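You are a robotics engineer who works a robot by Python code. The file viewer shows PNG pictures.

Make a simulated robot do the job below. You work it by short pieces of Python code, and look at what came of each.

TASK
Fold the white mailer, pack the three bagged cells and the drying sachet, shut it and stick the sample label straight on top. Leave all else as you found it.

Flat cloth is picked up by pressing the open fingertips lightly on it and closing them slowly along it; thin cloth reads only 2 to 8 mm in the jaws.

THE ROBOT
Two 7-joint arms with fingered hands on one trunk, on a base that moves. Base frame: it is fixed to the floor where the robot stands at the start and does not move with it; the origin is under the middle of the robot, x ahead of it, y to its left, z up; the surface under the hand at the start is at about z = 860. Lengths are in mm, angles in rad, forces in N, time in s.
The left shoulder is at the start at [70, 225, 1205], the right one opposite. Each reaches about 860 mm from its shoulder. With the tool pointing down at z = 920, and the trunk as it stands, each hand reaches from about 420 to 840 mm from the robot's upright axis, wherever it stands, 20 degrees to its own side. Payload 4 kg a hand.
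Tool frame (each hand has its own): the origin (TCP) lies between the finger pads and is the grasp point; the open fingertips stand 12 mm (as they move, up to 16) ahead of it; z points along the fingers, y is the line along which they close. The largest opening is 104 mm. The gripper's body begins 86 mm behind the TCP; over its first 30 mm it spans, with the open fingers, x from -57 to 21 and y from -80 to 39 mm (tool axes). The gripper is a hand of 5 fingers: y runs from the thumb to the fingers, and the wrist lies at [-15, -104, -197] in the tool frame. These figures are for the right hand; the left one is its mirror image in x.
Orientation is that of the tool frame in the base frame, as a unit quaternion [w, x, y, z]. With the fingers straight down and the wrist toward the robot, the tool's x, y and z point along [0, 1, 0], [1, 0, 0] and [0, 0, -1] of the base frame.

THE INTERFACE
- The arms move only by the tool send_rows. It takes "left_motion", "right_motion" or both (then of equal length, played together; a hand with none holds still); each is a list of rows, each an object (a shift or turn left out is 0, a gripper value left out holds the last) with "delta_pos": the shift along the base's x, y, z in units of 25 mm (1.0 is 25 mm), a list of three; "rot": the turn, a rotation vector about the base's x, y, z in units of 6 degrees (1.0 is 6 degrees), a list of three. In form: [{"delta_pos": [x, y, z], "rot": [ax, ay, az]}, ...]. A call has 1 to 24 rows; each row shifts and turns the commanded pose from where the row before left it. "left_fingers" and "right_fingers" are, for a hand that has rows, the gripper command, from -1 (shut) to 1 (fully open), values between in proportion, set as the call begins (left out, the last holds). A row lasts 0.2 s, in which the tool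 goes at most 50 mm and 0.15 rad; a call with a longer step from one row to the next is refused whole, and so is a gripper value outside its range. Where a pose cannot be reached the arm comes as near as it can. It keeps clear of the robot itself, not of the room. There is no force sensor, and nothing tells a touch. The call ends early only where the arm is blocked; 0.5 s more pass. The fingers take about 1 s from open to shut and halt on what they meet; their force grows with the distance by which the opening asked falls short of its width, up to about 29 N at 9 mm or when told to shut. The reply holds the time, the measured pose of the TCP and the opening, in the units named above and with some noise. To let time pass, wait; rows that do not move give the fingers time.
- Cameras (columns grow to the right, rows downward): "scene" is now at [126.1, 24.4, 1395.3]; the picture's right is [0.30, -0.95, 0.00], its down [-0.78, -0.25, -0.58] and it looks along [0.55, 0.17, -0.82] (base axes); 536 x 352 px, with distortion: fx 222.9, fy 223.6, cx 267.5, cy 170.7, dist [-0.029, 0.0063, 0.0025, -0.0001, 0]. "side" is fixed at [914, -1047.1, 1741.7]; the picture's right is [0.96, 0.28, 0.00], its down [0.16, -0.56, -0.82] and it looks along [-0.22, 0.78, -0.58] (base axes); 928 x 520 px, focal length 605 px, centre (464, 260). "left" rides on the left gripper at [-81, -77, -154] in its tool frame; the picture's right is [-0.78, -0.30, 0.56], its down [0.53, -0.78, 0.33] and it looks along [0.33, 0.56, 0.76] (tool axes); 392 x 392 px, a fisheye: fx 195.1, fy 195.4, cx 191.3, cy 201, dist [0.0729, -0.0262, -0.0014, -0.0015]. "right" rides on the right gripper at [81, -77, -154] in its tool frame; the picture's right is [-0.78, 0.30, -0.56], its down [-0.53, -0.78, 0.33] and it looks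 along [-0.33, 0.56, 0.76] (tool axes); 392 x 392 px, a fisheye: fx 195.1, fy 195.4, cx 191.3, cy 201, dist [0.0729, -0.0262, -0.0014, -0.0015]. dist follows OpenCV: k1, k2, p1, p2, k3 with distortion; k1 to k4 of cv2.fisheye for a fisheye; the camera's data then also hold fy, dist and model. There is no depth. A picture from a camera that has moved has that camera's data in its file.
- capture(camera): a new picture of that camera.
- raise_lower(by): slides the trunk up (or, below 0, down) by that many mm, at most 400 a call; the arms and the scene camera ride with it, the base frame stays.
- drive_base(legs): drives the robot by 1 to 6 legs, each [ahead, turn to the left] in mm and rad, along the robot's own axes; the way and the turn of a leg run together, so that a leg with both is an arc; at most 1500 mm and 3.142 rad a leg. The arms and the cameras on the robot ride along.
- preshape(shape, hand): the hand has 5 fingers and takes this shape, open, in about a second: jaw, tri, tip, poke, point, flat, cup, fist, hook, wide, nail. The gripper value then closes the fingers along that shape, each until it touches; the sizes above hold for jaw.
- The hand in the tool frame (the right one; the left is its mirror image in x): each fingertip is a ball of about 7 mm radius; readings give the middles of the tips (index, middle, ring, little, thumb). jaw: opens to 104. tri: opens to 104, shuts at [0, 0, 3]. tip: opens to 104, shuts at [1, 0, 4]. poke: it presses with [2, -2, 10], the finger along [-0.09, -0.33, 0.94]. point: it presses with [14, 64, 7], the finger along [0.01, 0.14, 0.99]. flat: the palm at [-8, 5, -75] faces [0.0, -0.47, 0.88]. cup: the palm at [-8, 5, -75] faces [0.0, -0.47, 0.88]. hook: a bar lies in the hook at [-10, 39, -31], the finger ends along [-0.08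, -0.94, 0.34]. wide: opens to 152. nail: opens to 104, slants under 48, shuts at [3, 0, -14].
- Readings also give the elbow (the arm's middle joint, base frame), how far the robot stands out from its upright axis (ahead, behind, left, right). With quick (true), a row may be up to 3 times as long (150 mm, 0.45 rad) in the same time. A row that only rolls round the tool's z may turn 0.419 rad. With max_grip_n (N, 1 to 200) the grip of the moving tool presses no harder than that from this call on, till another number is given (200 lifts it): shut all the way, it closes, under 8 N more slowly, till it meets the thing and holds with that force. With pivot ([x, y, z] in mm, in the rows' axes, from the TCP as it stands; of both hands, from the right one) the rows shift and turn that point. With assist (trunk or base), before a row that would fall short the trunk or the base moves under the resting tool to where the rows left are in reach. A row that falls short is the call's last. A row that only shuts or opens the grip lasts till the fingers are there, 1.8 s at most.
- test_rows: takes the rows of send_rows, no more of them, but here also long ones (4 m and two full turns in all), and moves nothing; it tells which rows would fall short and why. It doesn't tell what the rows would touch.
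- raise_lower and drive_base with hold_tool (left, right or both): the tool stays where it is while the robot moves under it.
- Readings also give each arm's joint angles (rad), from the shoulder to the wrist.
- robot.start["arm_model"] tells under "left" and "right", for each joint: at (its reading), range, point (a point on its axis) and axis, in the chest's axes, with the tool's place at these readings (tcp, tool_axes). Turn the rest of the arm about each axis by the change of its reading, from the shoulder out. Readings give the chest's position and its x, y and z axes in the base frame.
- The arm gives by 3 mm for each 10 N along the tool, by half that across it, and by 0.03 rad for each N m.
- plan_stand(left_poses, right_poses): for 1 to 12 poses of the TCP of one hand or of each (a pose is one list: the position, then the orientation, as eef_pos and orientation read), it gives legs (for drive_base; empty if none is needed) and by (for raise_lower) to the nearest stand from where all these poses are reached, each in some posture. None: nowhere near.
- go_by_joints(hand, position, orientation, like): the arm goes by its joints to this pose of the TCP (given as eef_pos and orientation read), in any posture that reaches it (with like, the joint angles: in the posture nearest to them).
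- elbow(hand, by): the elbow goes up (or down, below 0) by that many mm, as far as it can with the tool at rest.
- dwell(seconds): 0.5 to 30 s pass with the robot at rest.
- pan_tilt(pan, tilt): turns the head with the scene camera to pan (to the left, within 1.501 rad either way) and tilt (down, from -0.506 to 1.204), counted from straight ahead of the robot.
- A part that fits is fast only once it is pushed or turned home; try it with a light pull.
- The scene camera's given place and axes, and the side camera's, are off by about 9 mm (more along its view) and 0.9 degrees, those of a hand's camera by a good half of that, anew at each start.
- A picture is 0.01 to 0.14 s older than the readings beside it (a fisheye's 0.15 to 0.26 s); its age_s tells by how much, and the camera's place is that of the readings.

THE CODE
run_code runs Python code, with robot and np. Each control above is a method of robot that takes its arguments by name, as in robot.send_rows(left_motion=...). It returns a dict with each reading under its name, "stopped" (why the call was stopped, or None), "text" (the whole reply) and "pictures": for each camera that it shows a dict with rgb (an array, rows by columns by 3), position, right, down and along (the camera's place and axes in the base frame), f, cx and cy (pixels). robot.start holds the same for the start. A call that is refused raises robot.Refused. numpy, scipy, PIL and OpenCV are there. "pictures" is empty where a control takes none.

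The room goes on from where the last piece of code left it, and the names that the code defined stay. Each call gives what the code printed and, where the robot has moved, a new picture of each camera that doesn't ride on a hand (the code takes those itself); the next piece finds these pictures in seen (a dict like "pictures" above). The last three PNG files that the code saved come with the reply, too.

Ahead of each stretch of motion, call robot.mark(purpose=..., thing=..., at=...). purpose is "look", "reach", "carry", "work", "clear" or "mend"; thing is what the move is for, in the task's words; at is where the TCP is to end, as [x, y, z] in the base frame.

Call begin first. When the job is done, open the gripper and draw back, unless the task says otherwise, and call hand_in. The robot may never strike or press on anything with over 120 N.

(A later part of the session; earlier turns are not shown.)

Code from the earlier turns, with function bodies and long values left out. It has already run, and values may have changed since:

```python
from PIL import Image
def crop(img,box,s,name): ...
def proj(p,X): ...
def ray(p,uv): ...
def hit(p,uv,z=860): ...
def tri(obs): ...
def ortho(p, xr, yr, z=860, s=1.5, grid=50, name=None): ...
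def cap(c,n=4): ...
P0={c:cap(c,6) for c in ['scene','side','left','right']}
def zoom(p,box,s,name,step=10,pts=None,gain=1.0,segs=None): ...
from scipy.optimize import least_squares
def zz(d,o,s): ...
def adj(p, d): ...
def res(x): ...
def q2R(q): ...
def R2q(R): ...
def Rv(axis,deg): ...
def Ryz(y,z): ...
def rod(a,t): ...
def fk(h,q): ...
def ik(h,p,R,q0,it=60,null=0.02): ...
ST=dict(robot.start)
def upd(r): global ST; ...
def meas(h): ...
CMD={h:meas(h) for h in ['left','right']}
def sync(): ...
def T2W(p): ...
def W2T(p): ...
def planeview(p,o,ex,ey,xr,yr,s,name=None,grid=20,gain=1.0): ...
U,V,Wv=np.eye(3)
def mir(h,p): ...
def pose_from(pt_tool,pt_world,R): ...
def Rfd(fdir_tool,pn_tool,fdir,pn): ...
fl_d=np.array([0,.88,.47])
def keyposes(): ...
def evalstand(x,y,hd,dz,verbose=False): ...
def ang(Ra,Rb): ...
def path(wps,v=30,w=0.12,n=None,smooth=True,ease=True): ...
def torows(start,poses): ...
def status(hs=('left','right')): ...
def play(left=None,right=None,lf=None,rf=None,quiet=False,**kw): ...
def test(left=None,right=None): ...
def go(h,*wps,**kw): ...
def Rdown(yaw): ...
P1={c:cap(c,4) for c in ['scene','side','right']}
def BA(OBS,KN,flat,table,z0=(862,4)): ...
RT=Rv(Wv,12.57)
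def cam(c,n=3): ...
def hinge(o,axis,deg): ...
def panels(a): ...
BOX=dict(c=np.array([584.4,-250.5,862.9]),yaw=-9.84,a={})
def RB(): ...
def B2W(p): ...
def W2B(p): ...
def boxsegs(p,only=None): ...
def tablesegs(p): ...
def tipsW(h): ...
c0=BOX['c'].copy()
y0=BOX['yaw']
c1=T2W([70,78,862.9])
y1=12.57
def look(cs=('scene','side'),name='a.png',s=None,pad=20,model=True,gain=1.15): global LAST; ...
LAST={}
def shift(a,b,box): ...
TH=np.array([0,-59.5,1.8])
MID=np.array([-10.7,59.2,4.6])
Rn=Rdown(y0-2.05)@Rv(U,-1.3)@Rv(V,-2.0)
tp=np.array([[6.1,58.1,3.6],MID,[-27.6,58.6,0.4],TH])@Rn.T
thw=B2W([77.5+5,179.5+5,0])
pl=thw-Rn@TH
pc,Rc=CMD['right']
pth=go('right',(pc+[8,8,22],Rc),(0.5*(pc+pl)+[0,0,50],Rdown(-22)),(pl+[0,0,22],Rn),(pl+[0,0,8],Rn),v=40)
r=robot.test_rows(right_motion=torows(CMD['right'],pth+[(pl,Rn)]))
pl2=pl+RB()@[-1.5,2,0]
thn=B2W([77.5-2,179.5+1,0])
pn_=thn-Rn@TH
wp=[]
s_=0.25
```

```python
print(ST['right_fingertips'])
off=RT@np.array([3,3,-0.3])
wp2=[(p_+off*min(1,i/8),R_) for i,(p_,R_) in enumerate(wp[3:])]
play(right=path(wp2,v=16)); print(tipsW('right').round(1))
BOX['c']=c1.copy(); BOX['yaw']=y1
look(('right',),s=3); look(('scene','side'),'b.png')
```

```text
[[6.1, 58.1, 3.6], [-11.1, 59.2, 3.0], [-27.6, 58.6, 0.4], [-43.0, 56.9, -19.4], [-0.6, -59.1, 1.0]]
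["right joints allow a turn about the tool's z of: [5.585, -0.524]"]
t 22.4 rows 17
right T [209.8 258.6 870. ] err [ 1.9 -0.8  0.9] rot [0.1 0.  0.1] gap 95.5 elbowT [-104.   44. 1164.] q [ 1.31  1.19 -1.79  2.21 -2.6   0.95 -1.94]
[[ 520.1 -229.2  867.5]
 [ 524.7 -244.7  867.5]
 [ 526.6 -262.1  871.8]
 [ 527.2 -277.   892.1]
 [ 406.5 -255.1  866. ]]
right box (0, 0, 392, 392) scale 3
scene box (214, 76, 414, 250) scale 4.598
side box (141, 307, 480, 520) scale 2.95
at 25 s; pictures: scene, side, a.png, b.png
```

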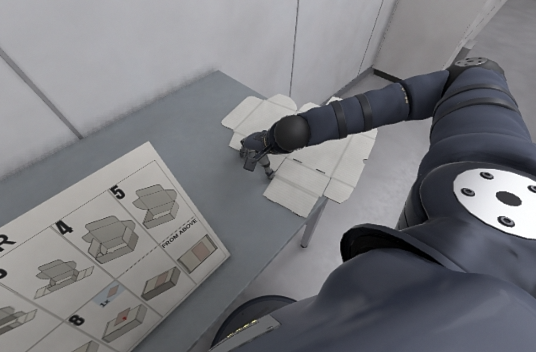

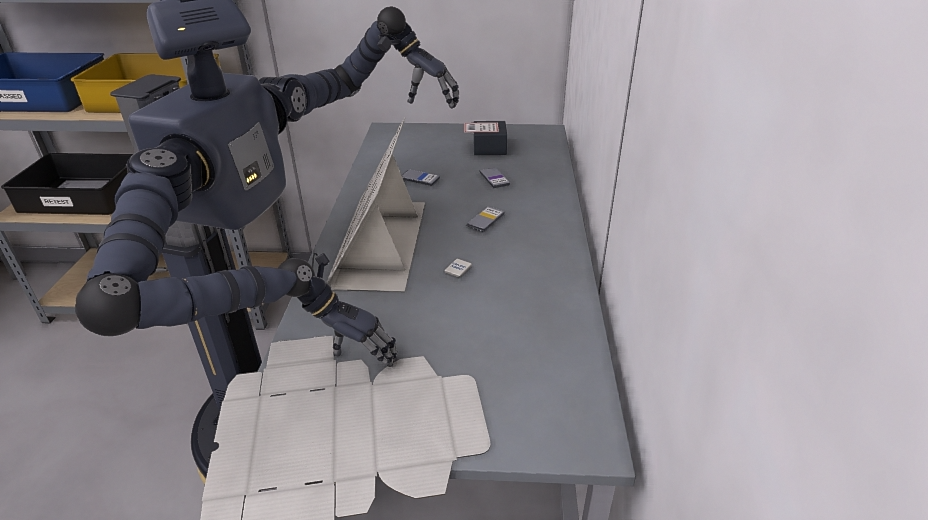

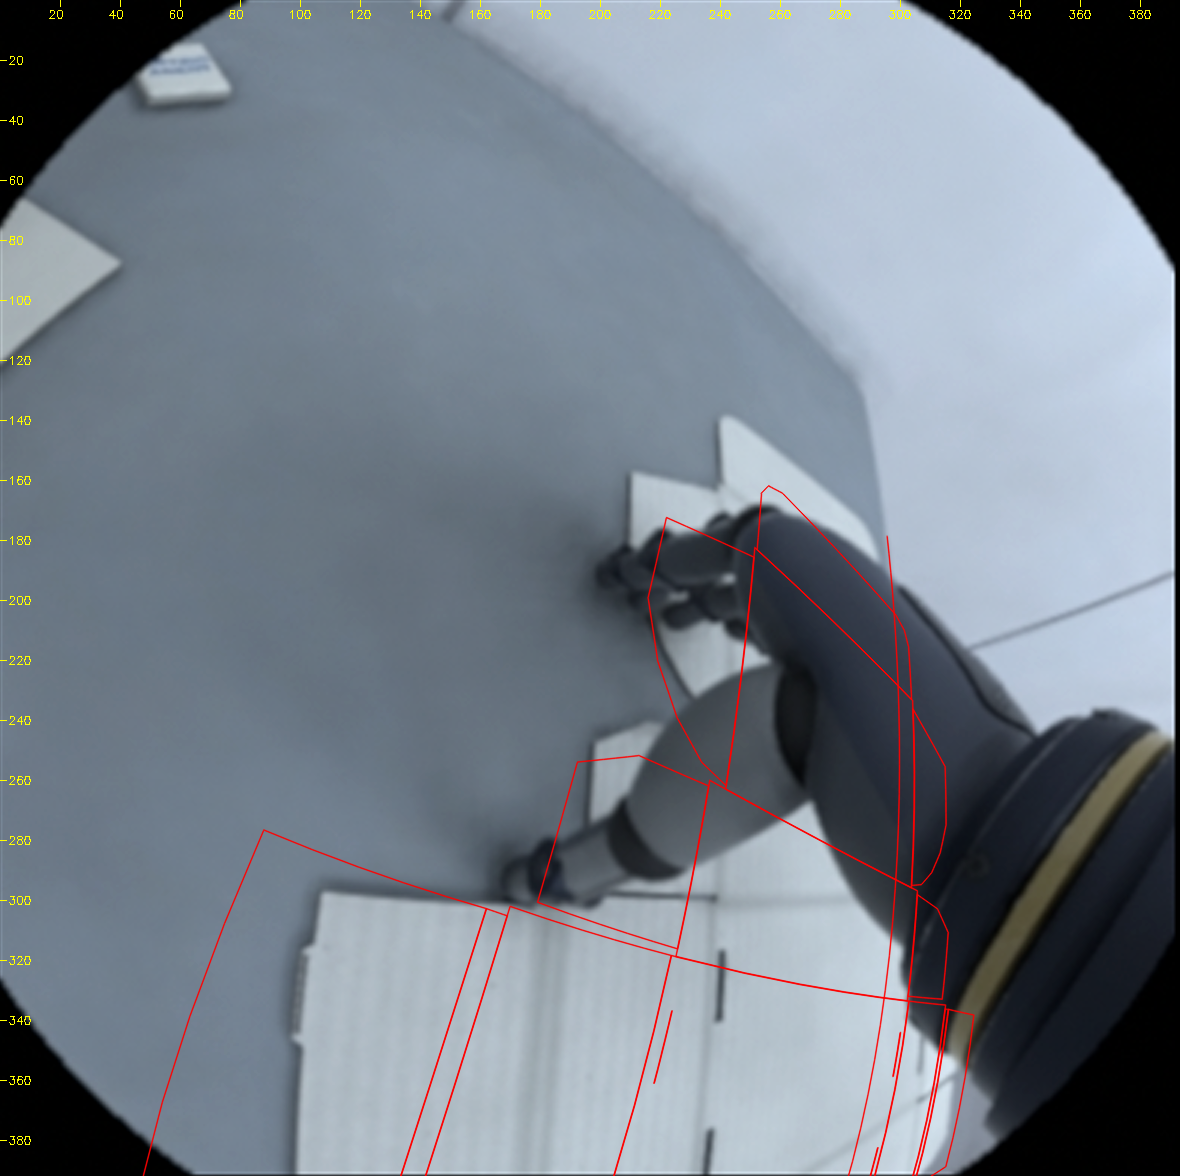

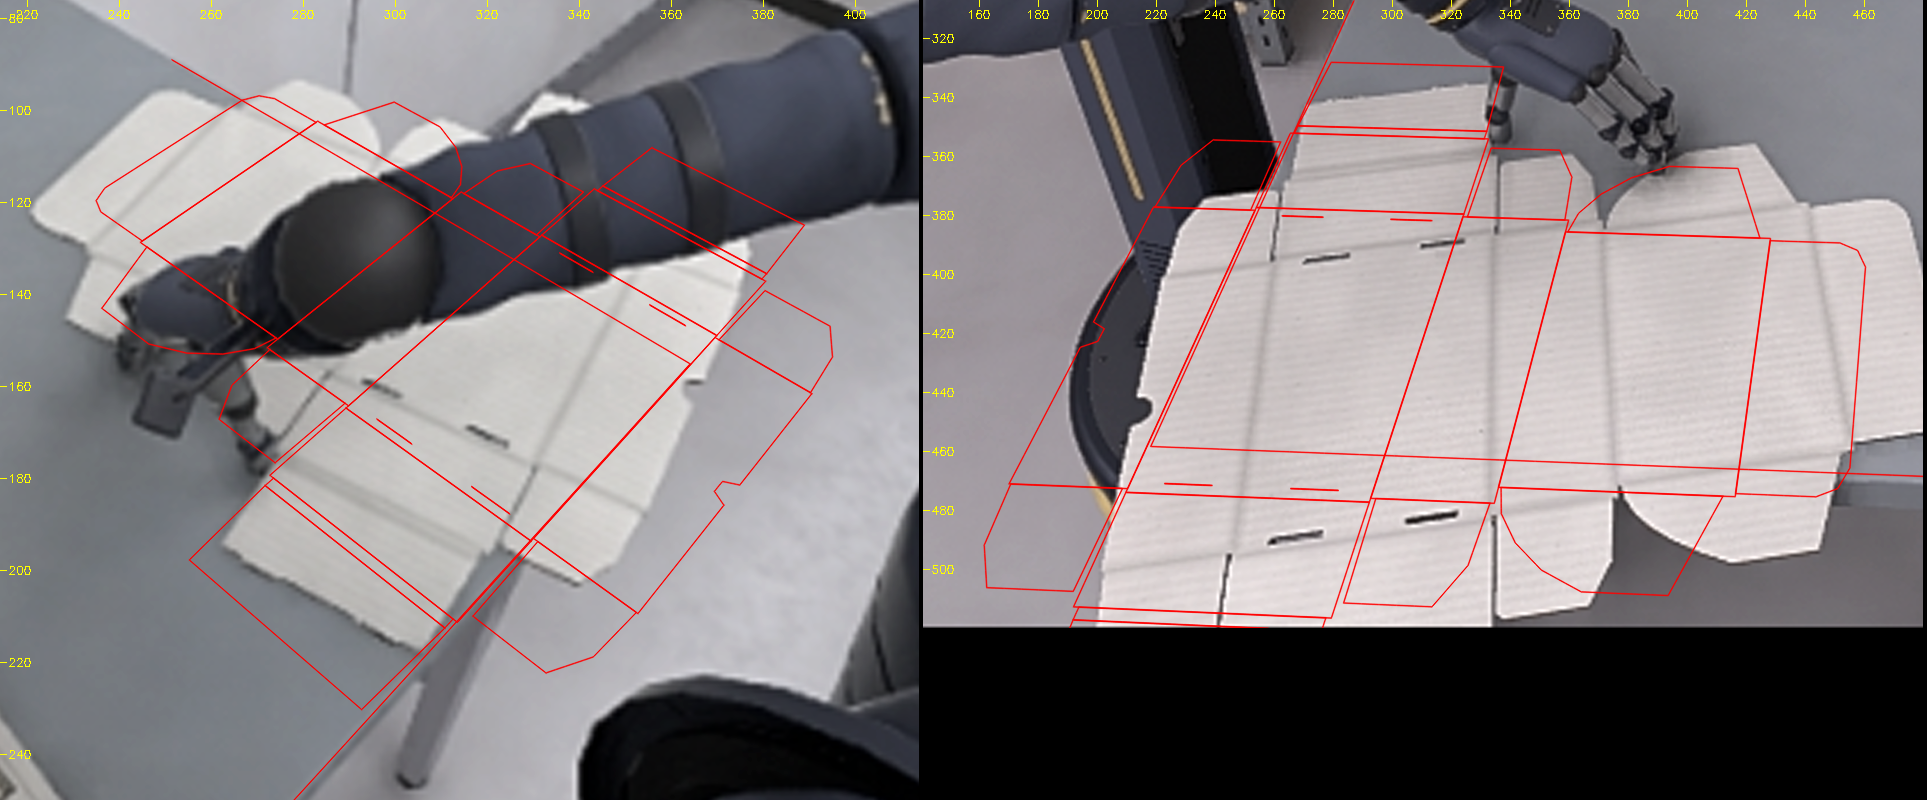

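```python
MP=dict(sLF=(-37,104.2,0),sLB=(37,104.2,0),sRF=(-37,-104.2,0),sRB=(37,-104.2,0))
def fitpose(obs):
    def res(x):
        r=[]
        for q,f in obs:
            for k,uv in f.items(): r+=list(proj(q,np.array([x[0],x[1],BOX['c'][2]])+Rv(Wv,x[2])@np.array(MP[k],float))-uv)
        return np.array(r)
    s=least_squares(res,[BOX['c'][0],BOX['c'][1],BOX['yaw']]); print('rms',np.sqrt(np.mean(s.fun**2)).round(2),'T',W2T([s.x[0],s.x[1],0]).round(1),'yawT',round(s.x[2]-12.57,2)); return s.x
o1=(LAST['side'],zz(dict(sLF=(404,259),sLB=(519,244),sRF=(372,538),sRB=(509,517)),(141,307),2.95))
o2=(LAST['scene'],zz(dict(sLF=(488,435),sLB=(382,388)),(214,76),4.598))
fitpose([o2]); x=fitpose([o1]); BOX['c'][:2]=x[:2]; BOX['yaw']=x[2]
Pn=panels({})
for n in ['base','front','back','oL']: print(n,W2T(B2W(Pn[n]))[:,:2].round().tolist())
print('tips B',W2B(tipsW('right')).round(1))
look(('right','side'))
```

```text
rms 0.01 T [121.7  50.5   0. ] yawT 13.02
rms 0.21 T [120.2  52.    0. ] yawT 12.65
base [[75.0, -72.0], [214.0, -41.0], [165.0, 176.0], [27.0, 145.0]]
front [[75.0, -69.0], [6.0, -85.0], [-15.0, 11.0], [-8.0, 18.0], [-10.0, 28.0], [-20.0, 31.0], [-41.0, 127.0], [27.0, 142.0]]
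back [[213.0, -38.0], [283.0, -23.0], [235.0, 189.0], [166.0, 173.0]]
oL [[27.0, 145.0], [11.0, 215.0], [149.0, 246.0], [165.0, 176.0]]
tips B [[190.5 173.    4.6]
 [188.1 157.    4.6]
 [182.4 140.4   8.9]
 [176.6 126.7  29.2]
 [ 76.7 198.    3.1]]
right box (0, 0, 392, 392) scale 2.041
side box (179, 315, 509, 520) scale 3.03
at 28 s; pictures: a.png
```

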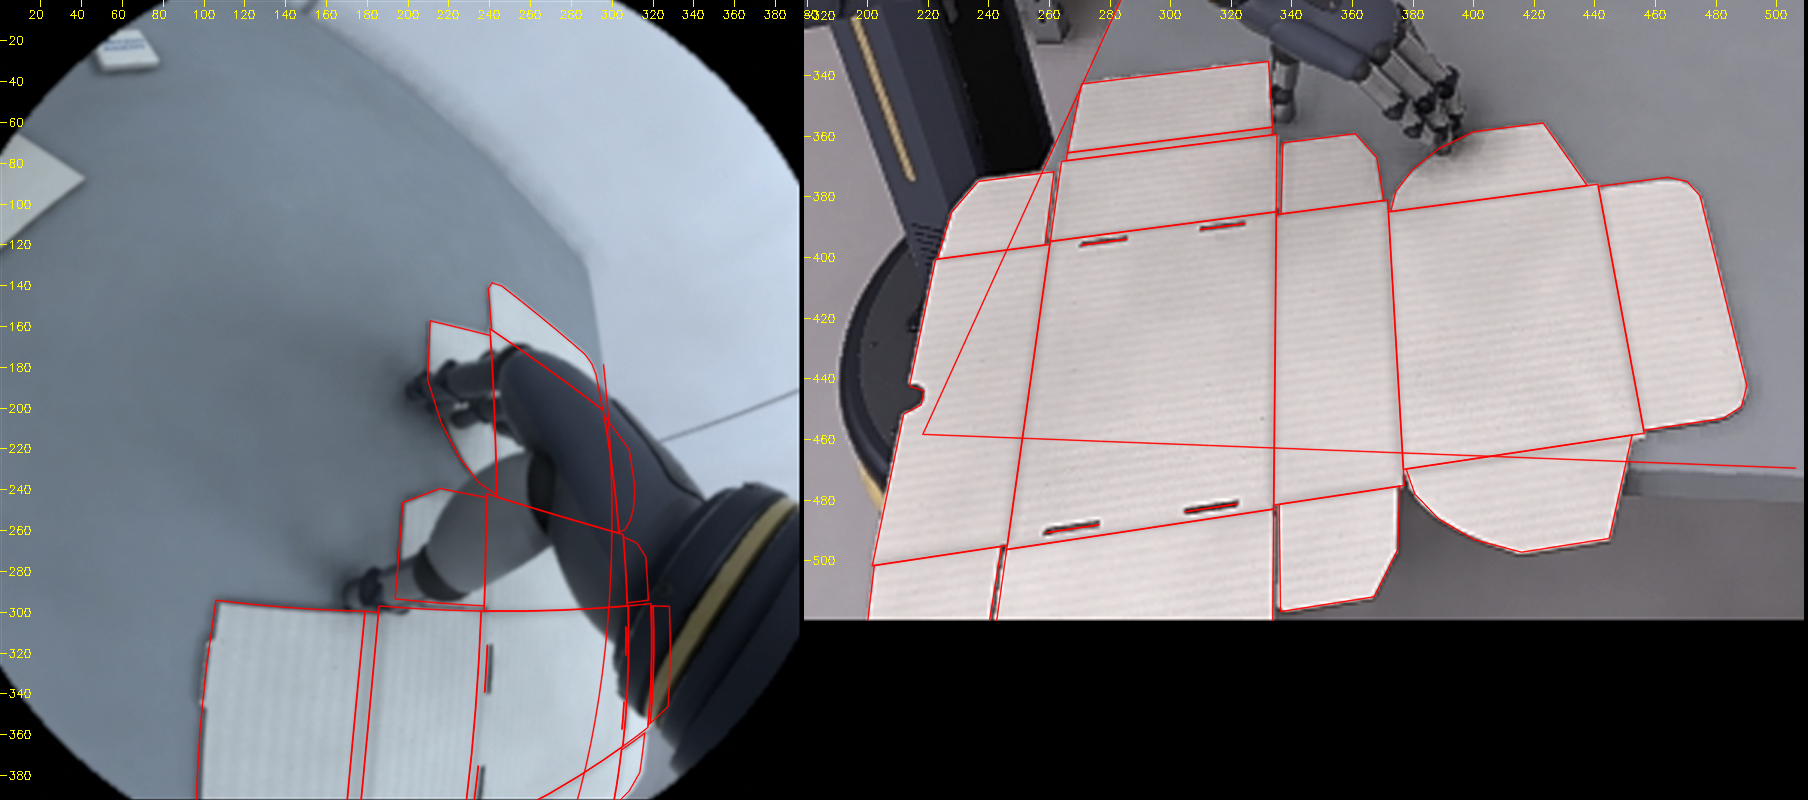

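```python
def skeleton(h,tips=None):
    """spheres (x,y,z,r,id) of the hand in the tool frame; ids: 0-3 fingers, 4 thumb, 5 palm, 6 wrist, 7 camera"""
    sg=1 if h=='right' else -1
    t=np.array(ST[h+'_fingertips'] if tips is None else tips,float)*([sg,1,1] if tips is None else [1,1,1])
    mcp=np.array([[11,27,-77],[-10,31,-77],[-30,27,-76],[-48,18,-80.]]); Lf=[86,93,89,76]; out=[]
    def caps(a,b,ra,rb,i,st=6):
        a=np.array(a,float); b=np.array(b,float); n=max(2,int(np.linalg.norm(b-a)/st)+1)
        for k in np.linspace(0,1,n): out.append([*(a+(b-a)*k),ra+(rb-ra)*k,i])
    for i in range(4):
        d=t[i]-mcp[i]; L=np.linalg.norm(d); nrm=np.cross(d/L,[1,0,0]); bul=np.sqrt(max(Lf[i]**2-L**2,0))/2*0.8
        mid=mcp[i]+d*0.55+nrm*bul; caps(mcp[i],mid,10,9,i); caps(mid,t[i],9,7,i)
        caps(mcp[i],[-15+(mcp[i][0]+18)*0.5,-42,-120],12,15,5,8)
    cmc=np.array([8,-27,-95.]); m2=cmc+(t[4]-cmc)*0.48; caps(cmc,cmc+(m2-cmc)*0.6,14,18,4); caps(cmc+(m2-cmc)*0.6,m2,18,11,4); caps(m2,t[4],9.5,7.5,4)
    caps([-15,-55,-135],[-15,-80,-168],31,31,6,12); out.append([-15,-104,-197,42,6]); out.append([86,-85,-165,24,7]); caps([15,-75,-160],[80,-85,-165],8,8,7,12)
    o=np.array(out); o[:,0]*=sg; return o
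def handW(h,p,R,sk=None):
    o=(skeleton(h) if sk is None else sk).copy(); o[:,:3]=o[:,:3]@R.T+p; return o
def armW(h,p,R,elbow,sh):
    w=p+R@[(-15 if h=='right' else 15),-104,-197]
    return np.array([[*(w+(elbow-w)*k),40+8*k,8] for k in np.linspace(0,1,12)]+[[*(elbow+(sh-elbow)*k),50+8*k,9] for k in np.linspace(0,1,12)])
sb=[[73+(218-73)*k,t2,860+272*k] for k in np.linspace(0,1,20) for t2 in np.linspace(479,900,30)]+[[t1,t2,863] for t1 in np.linspace(73,263,12) for t2 in np.linspace(479,900,22)]+[[170+(255-170)*k*j+0*j,t2,1040-177*k] for k in np.linspace(0,1,10) for j in (0.5,1) for t2 in (560,820)]
STAND=np.array([T2W(x) for x in sb])
from scipy.spatial import cKDTree
KST=cKDTree(STAND)
def clr(sp,tree=None): d,_=(tree or KST).query(sp[:,:3]); d=d-sp[:,3]; i=d.argmin(); return round(float(d[i]),1),int(sp[i,4])
def legpath(x0,legs,n=15):
    out=[np.array(x0,float)]
    for L,a in legs:
        for _ in range(n):
            x,y,t=out[-1]; out.append(np.array([x+L/n*np.cos(t+a/n/2),y+L/n*np.sin(t+a/n/2),t+a/n]))
    return np.array(out)
def sweep(sp,x0,legs):
    best=(1e9,)
    for x in legpath(x0,legs):
        q=sp.copy(); q[:,:3]=(sp[:,:3]-[x0[0],x0[1],0])@Rv(Wv,np.degrees(x[2]-x0[2])+1e-9).T+[x[0],x[1],0]; c=clr(q)
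        if c[0]<best[0]: best=c+(W2T([x[0],x[1],0])[:2].round(),round(np.degrees(x[2])-12.57))
    return best
print([ (k,evalstand(68-D*np.cos(np.radians(hd))+0,76-D*np.sin(np.radians(hd)),hd,0)[1][:-1]) for k,(D,hd) in enumerate([(620,40)])])
x0=np.array(ST['robot x, y, heading']); goalT=np.array([120,52])-620*np.array([np.cos(np.radians(52)),np.sin(np.radians(52))]); gW=T2W([*goalT,0]); gh=np.radians(52+12.57); print(goalT,gW)
pr_,Rr_=np.array([400,-300,1020.]),Rdown(-10)
sp=np.vstack([handW('right',pr_,Rr_),armW('right',pr_,Rr_,np.array([170,-540,1190.]),np.array([70,-225,1205.])),handW('left',*meas('left')),armW('left',*meas('left'),np.array(ST['left_elbow']),np.array([70,225,1205.]))])
for rho in (200,300,400):
    def f(v):
        legs=[[-rho*v[0],v[0]],[-v[1],0],[-200*(v[0]+x0[2]-gh),gh-v[0]-x0[2]]]; return legpath(x0,legs,40)[-1][:2]-gW[:2]
    v=least_squares(f,[1.9,500]).x; legs=[[-rho*v[0],v[0]],[-v[1],0],[-200*(v[0]+x0[2]-gh),gh-v[0]-x0[2]]]
    pa=np.array([W2T([a,b,0])[:2] for a,b,_ in legpath(x0,legs)])
    print(rho,np.round(legs,3).tolist(),sweep(sp,x0,legs),'min t1',pa[:,0].min().round(),'conv',np.linalg.norm(pa-[-640,-790],axis=1).min().round())
```

```text
[(0, [('back0', np.float64(0.6)), ('back55', np.float64(0.56)), ('back110', np.float64(0.87)), ('front0', np.float64(0.53)), ('front55', np.float64(0.35)), ('front110', np.float64(0.78)), ('ears', np.float64(0.41)), ('ears2', np.float64(0.43)), ('flap0', np.float64(0.87)), ('flap90', np.float64(0.43)), ('pinch', np.float64(0.76)), ('hold', np.float64(0.69)), ('hold2', np.float64(0.58))])]
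[-261.71  -436.567] [  155.074 -1026.859     0.   ]
200 [[-420.946, 2.105], [-625.739, 0.0], [-195.754, -0.979]] (-7.2, 3, array([-372.,  550.]), 44) min t1 -433.0 conv 517.0
300 [[-726.601, 2.422], [-403.782, 0.0], [-259.209, -1.296]] (-4.7, 1, array([-379.,  581.]), 24) min t1 -555.0 conv 517.0
400 [[-1237.39, 3.093], [-0.202, 0.0], [-393.503, -1.968]] (35.0, 1, array([-433.,  579.]), 23) min t1 -677.0 conv 469.0
at 28 s; pictures: none, as the robot has not moved
```

```python
pr_,Rr_=np.array([375,-300,1070.]),Rdown(0)
pc,Rc=CMD['right']
pth=go('right',(pc+RB()@[3,3,20],Rc),(pr_,Rr_),v=40)
robot.mark(purpose='clear',thing='white mailer',at=[375,-300,1070])
r=robot.test_rows(right_motion=torows(CMD['right'],pth)); print(r['text'][:200])
if r['text'].startswith('every'): play(right=pth,rf=1)
def body(h):
    p_,R_=meas(h); x,y,t=ST['robot x, y, heading']; sh=np.array(ST['chest position'])+Rv(Wv,np.degrees(t)+1e-9)@[70,225 if h=='left' else -225,0]
    return np.vstack([handW(h,p_,R_),armW(h,p_,R_,np.array(ST[h+'_elbow']),sh)])
sp=np.vstack([body('left'),body('right')]); x0=np.array(ST['robot x, y, heading'])
for rho in (120,160,200):
    mk=lambda v:[[-rho*v[0],v[0]],[-v[1],0],[-150*(v[0]+x0[2]-gh),gh-v[0]-x0[2]]]
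    v=least_squares(lambda v:legpath(x0,mk(v),40)[-1][:2]-gW[:2],[1.9,500]).x; legs=mk(v)
    pa=np.array([W2T([a,b,0])[:2] for a,b,_ in legpath(x0,legs)])
    print(rho,np.round(legs,3).tolist(),sweep(sp,x0,legs),'min t1',pa[:,0].min().round())
```

```text
right hand would fall short: row 7 (row 7: joint 4 at its end (1 is at the shoulder); short by 18.0 mm and 0.017 rad; the last pose is in reach with the trunk moved by -50.0 mm; with assist the robot 
120 [[-230.31, 1.919], [-799.616, 0.0], [-118.994, -0.793]] (-34.1, 6, array([-265.,  593.]), 24) min t1 -336.0
160 [[-318.495, 1.991], [-741.803, 0.0], [-129.695, -0.865]] (-25.0, 6, array([-312.,  579.]), 33) min t1 -384.0
200 [[-414.381, 2.072], [-679.085, 0.0], [-141.892, -0.946]] (-26.5, 6, array([-324.,  584.]), 27) min t1 -433.0
at 28 s; pictures: scene, side
```

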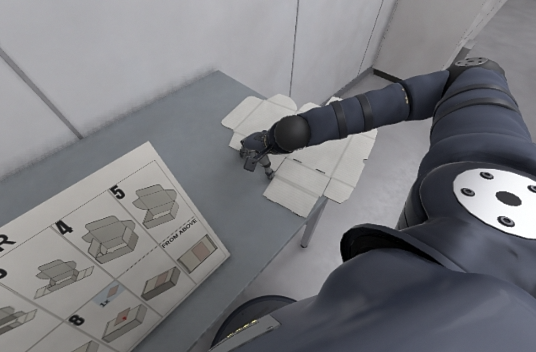

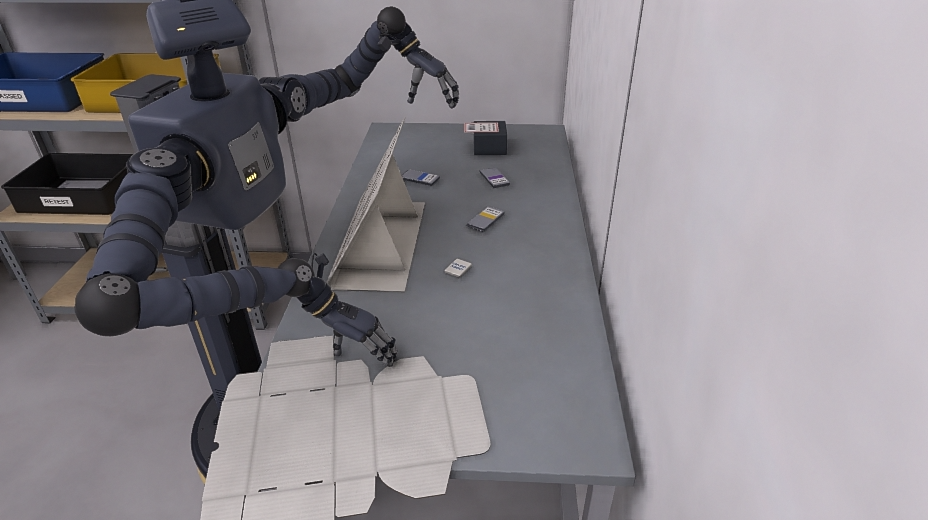

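```python
spL=body('left'); q0=np.array(ST['right_joint angles']); ch=np.array(ST['chest position'])
for pr_,yw in [((400,-450,980),0),((350,-500,980),-15),((300,-520,980),-25),((420,-380,1170),-10)]:
    pr_=np.array(pr_,float); Rr_=Rdown(yw); q,ep,er,pts=ik('right',pr_-ch,Rr_,q0,null=0)
    sp=np.vstack([spL,handW('right',pr_,Rr_),armW('right',pr_,Rr_,pts[3]+ch,ch+[70,-225,0])]); print(pr_,q.round(2),round(ep,1),(pts[3]+ch).round())
    for rho in (120,200):
        mk=lambda v:[[-rho*v[0],v[0]],[-v[1],0],[-150*(v[0]+x0[2]-gh),gh-v[0]-x0[2]]]
        v=least_squares(lambda v:legpath(x0,mk(v),40)[-1][:2]-gW[:2],[1.9,500]).x; print('  ',rho,sweep(sp,x0,mk(v)))
```

```text
[ 400. -450.  980.] [ 1.51  1.85 -1.62  2.19 -1.88  0.87 -2.7 ] 0.0 [  -2. -548. 1208.]
   120 (-24.1, 6, array([-332.,  514.]), 75)
   200 (-14.4, 6, array([-388.,  532.]), 51)
[ 350. -500.  980.] [ 1.43  2.04 -1.58  2.24 -1.97  0.86 -2.52] 0.0 [ -59. -529. 1223.]
   120 (-24.7, 6, array([-332.,  514.]), 75)
   200 (-11.7, 4, array([-404.,  509.]), 59)
[ 300. -520.  980.] [ 1.34  2.2  -1.56  2.31 -2.03  0.83 -2.38] 0.0 [-104. -504. 1246.]
   120 (-24.5, 6, array([-332.,  514.]), 75)
   200 (-11.5, 5, array([-426.,  459.]), 75)
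[ 420. -380. 1170.] [ 1.94  1.51 -1.34  2.19 -1.69  1.61 -2.33] 0.0 [ 105. -554. 1222.]
   120 (27.7, 1, array([-327.,  528.]), 68)
   200 (27.9, 1, array([-388.,  532.]), 51)
at 28 s; pictures: none, as the robot has not moved
```

```python
pr_,Rr_=np.array([440,-360,1185.]),Rdown(-8)
pc,Rc=CMD['right']
pth=go('right',(pc+RB()@[3,2,20],Rc),(np.array([465,-320,1020.]),Rdown(3)),(pr_,Rr_),v=45)
robot.mark(purpose='clear',thing='white mailer',at=[440,-360,1185])
r=robot.test_rows(right_motion=torows(CMD['right'],pth)); print(r['text'][:200])
if r['text'].startswith('every'): play(right=pth,rf=1)
sp=np.vstack([body('left'),body('right')]); x0=np.array(ST['robot x, y, heading'])
rho=130
mk=lambda v:[[-rho*v[0],v[0]],[-v[1],0],[-150*(v[0]+x0[2]-gh),gh-v[0]-x0[2]]]
v=least_squares(lambda v:legpath(x0,mk(v),40)[-1][:2]-gW[:2],[1.9,500]).x; legs=mk(v); print(np.round(legs,3),sweep(sp,x0,legs),sweep(body('left'),x0,legs))
look(('scene','side'))
```

```text
every row is in reach
right fingertips at the last pose, as now bent (base frame): [[499.0, -363.0, 1183.0], [498.0, -380.0, 1182.0], [496.0, -396.0, 1186.0], [492.0, -411.0, 1205.0], [387.0, -352.0, 
["right joints allow a turn about the tool's z of: [2.269, -0.524]"]
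t 31.1 rows 9
right T [ 161.3  150.8 1183.7] err [-0.2 -1.5 -1.3] rot [-0.3 -0.   0.1] gap 99.2 elbowT [-179.   36. 1234.] q [ 1.88  1.42 -1.28  2.13 -1.7   1.63 -2.32]
[[-251.717    1.936]
 [-785.562    0.   ]
 [-121.548   -0.81 ]] (41.7, 4, array([-300.,  575.]), 39) (41.9, 4, array([-190.,  601.]), -13)
scene box (200, 73, 397, 238) scale 4.848
side box (179, 315, 509, 520) scale 3.03
at 31 s; pictures: scene, side, a.png
```

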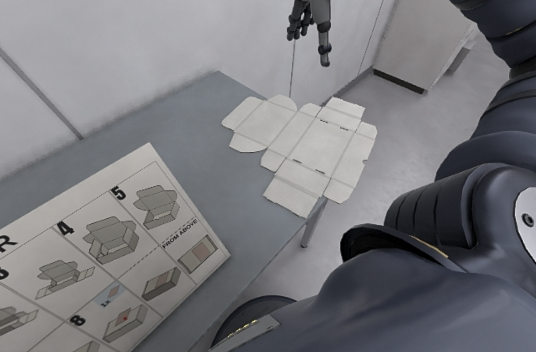

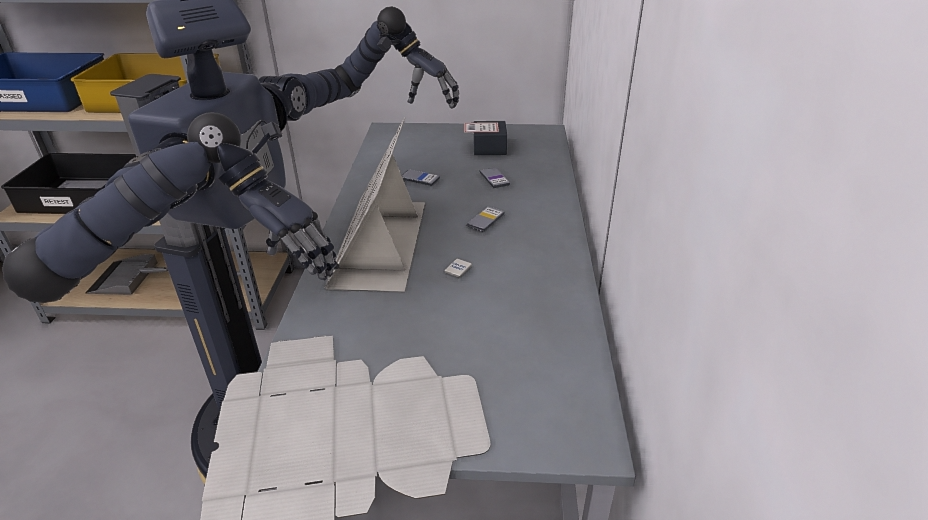

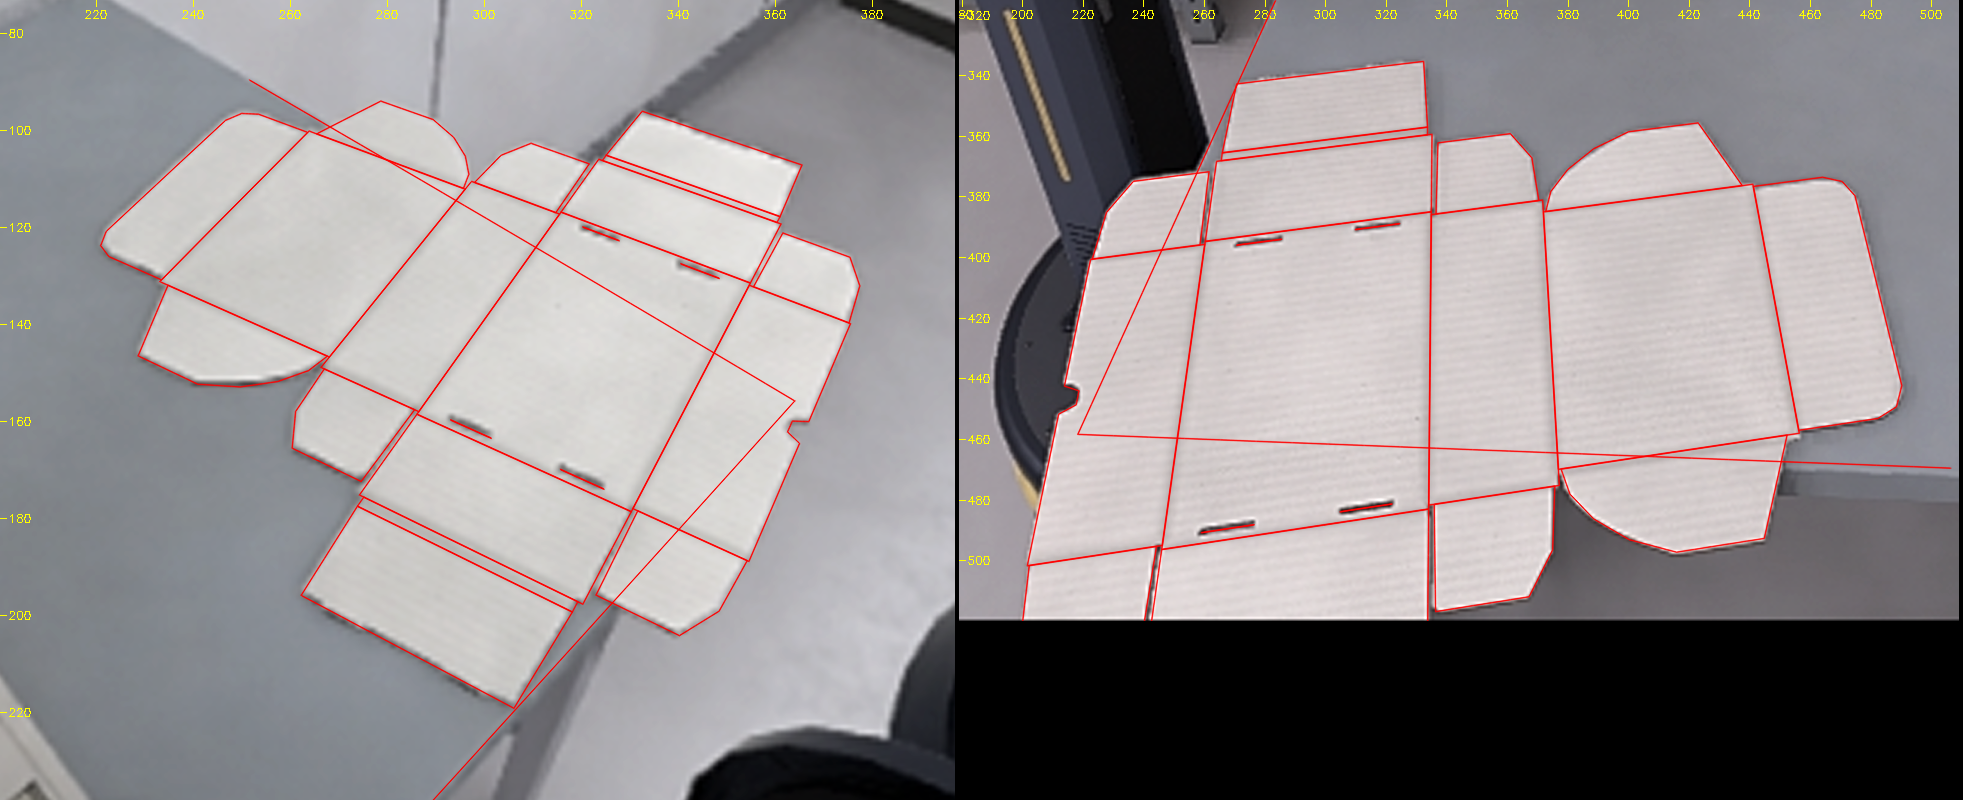

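```python
robot.mark(purpose='reach',thing='white mailer',at=[float(x) for x in B2W([0,0,200]).round()])
r=upd(robot.drive_base(legs=[[float(a),float(b)] for a,b in legs])); print(r['text'])
r=upd(robot.pan_tilt(pan=0.0,tilt=0.9)); sync(); status()
x=ST['robot x, y, heading']; print(W2T([x[0],x[1],0]),np.degrees(x[2])-12.57)
look(('scene','side'))
```

```text
time: 42.6
left_eef_pos: [-53.9, -473.9, 1155.3]
left_orientation: [-0.001, 0.209, 0.978, 0.0]
left_finger_gap: 103.7
left_shape: jaw
left_fingertips: [[-6.0, 58.5, 2.8], [10.9, 58.3, 3.9], [27.4, 59.7, 0.3], [43.3, 57.1, -18.7], [0.9, -59.6, 2.1]]
left_joint angles: [0.068, 1.346, 0.637, 2.135, 1.436, -1.71, 0.424]
left_elbow: [-293.8, -706.9, 1147.2]
right_eef_pos: [678.7, -761.1, 1184.4]
right_orientation: [0.003, 0.275, 0.961, -0.001]
right_finger_gap: 99.2
right_shape: jaw
right_fingertips: [[6.1, 58.1, 3.6], [-10.0, 59.8, 4.2], [-27.6, 58.6, 0.4], [-43.0, 56.9, -19.4], [-0.6, -59.2, 2.6]]
right_joint angles: [1.881, 1.415, -1.276, 2.135, -1.696, 1.625, -2.325]
right_elbow: [723.1, -1115.9, 1233.9]
trunk travel left (down, up): [-702.0, 238.0]
robot x, y, heading: [170.9, -1015.3, 1.146]
stands out: [515.0, 270.0, 620.0, 617.0]
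chest position: [168.2, -1014.0, 1208.4]
chest axes: [[0.4087, 0.9126, -0.0003], [-0.9126, 0.4087, -0.0002], [-0.0001, 0.0004, 1.0]]
head pan, tilt: [-0.6, 0.951]
cut short: leg 1
left T [-345.2  148.2 1155.7] err [0. 0. 0.] rot [0. 0. 0.] gap 103.7 elbowT [-630.  -27. 1147.] q [ 0.07  1.35  0.64  2.13  1.44 -1.71  0.42]
right T [ 307.2 -291.5 1184.4] err [0. 0. 0.] rot [0. 0. 0.] gap 99.2 elbowT [ 273. -647. 1234.] q [ 1.88  1.42 -1.28  2.13 -1.7   1.62 -2.33]
[-243.748 -428.729    0.   ] 53.09096332199234
scene box (181, 83, 373, 245) scale 4.938
side box (179, 315, 509, 520) scale 3.03
at 44 s; pictures: scene, side, a.png
```

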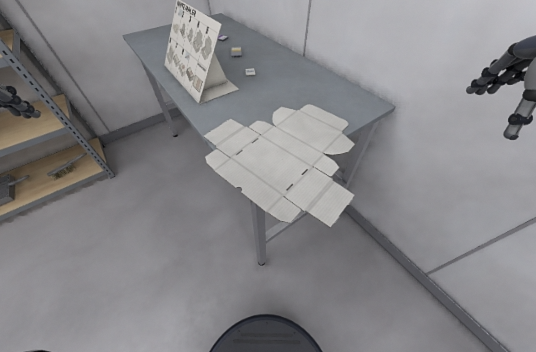

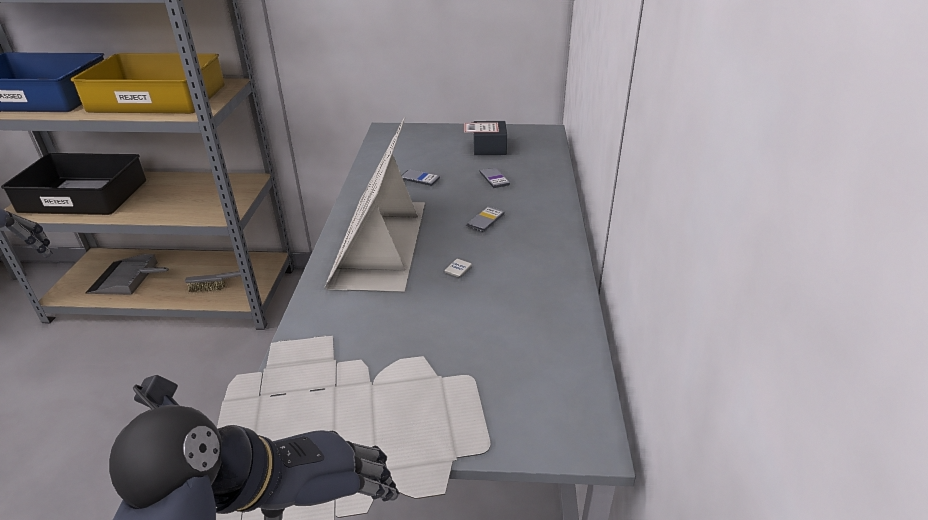

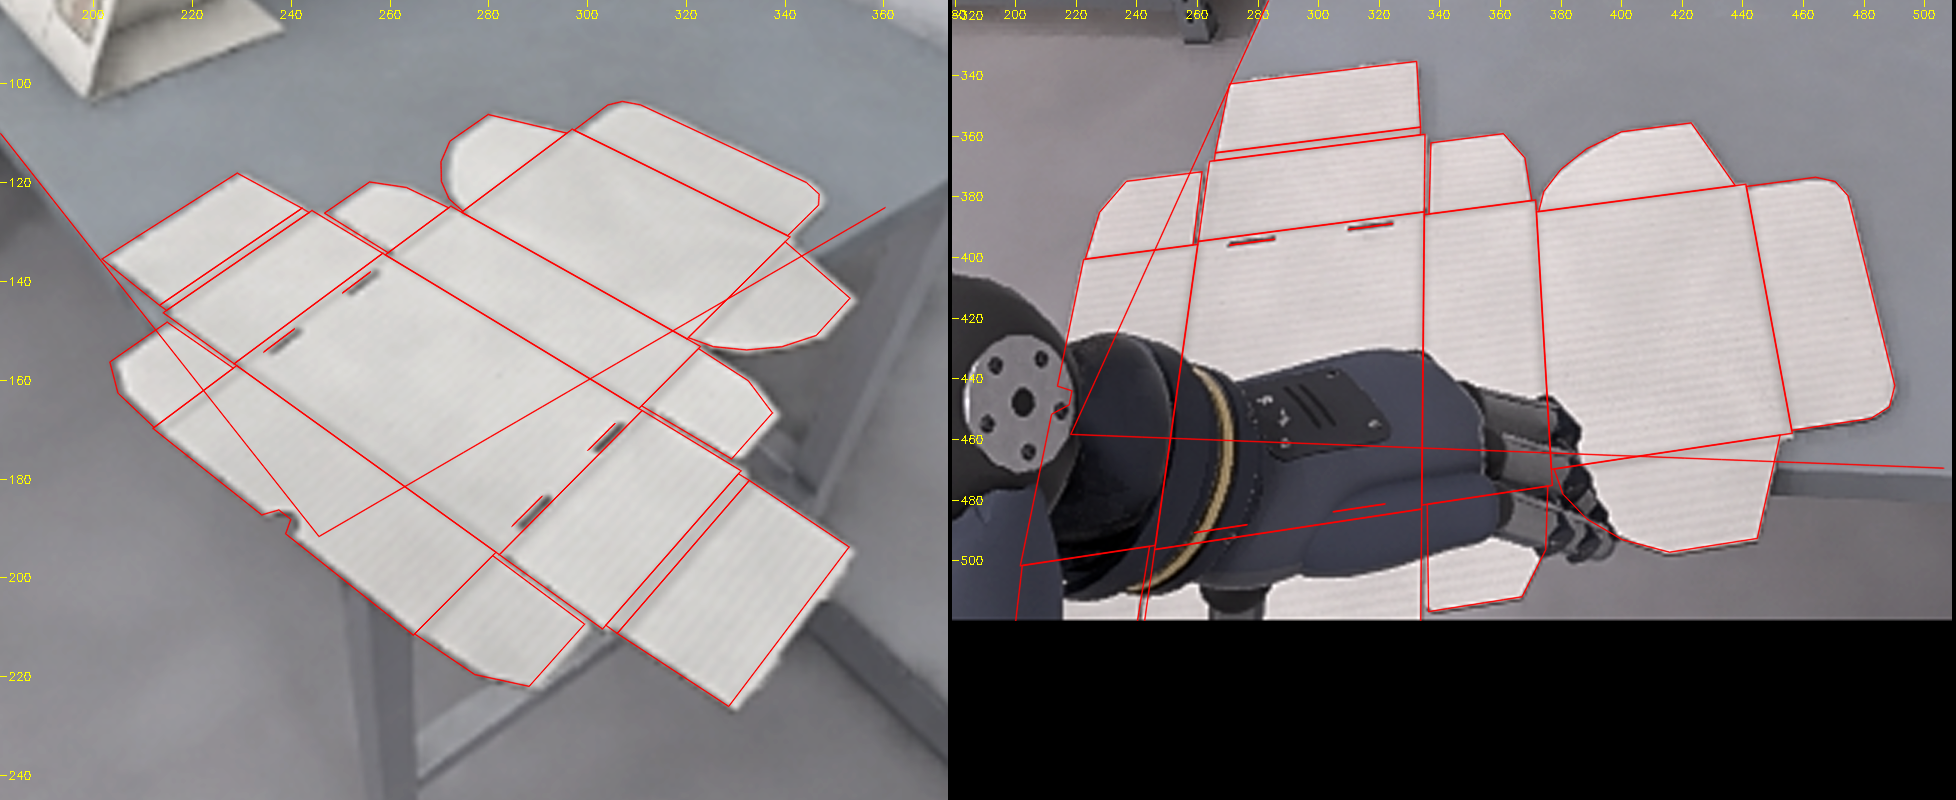

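```python
pn=cap('side',4)
print('stand base',shift(P0['side']['rgb'],pn['rgb'],(385,262,420,296)),'stand top',shift(P1['side']['rgb'],pn['rgb'],(385,112,412,160)))
robot.mark(purpose='reach',thing='white mailer front wall',at=[float(x) for x in B2W([-120,-120,0]).round()])
r=upd(robot.preshape(shape='flat',hand='right')); print(ST['right_fingertips'],ST['right_finger_gap']); status(['right'])
pr=cam('right'); sc=cam('scene'); sd=cam('side')
p_,R_=meas('right')
a=planeview(pr,p_+R_@[6,0,0],R_[:,1],-R_[:,2],(-100,140),(-20,170),3.5,gain=1.5)
b=zoom(pr,(0,0,392,392),665/392,None,step=0,gain=1.3,pts=proj(pr,tipsW('right')))
Image.fromarray(np.hstack([a[:664],b[:664]])).save('a.png')
fd=R_@fl_d
planeview(sd,p_+R_@[-11,106,-19],fd,R_[:,0],(-300,40),(-100,120),4,gain=1.5,name='b.png')
zoom(sc,(430,0,536,160),6,'c.png',pts=proj(sc,tipsW('right')),gain=1.4);
```

```text
stand base (array([-0.034, -0.33 ], dtype=float32), 0.9413) stand top (array([-0.099, -0.148], dtype=float32), 0.9448)
[[10.7, 93.0, -20.7], [-10.7, 101.6, -14.7], [-31.2, 91.6, -17.7], [-53.1, 70.9, -31.0], [48.8, 51.1, -44.6]] 95.6
right T [ 307.2 -291.5 1184.4] err [0.  0.1 0. ] rot [0. 0. 0.] gap 95.6 elbowT [ 273. -647. 1234.] q [ 1.88  1.42 -1.28  2.13 -1.7   1.63 -2.33]
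at 45 s; pictures: scene, side, a.png, b.png, c.png
```

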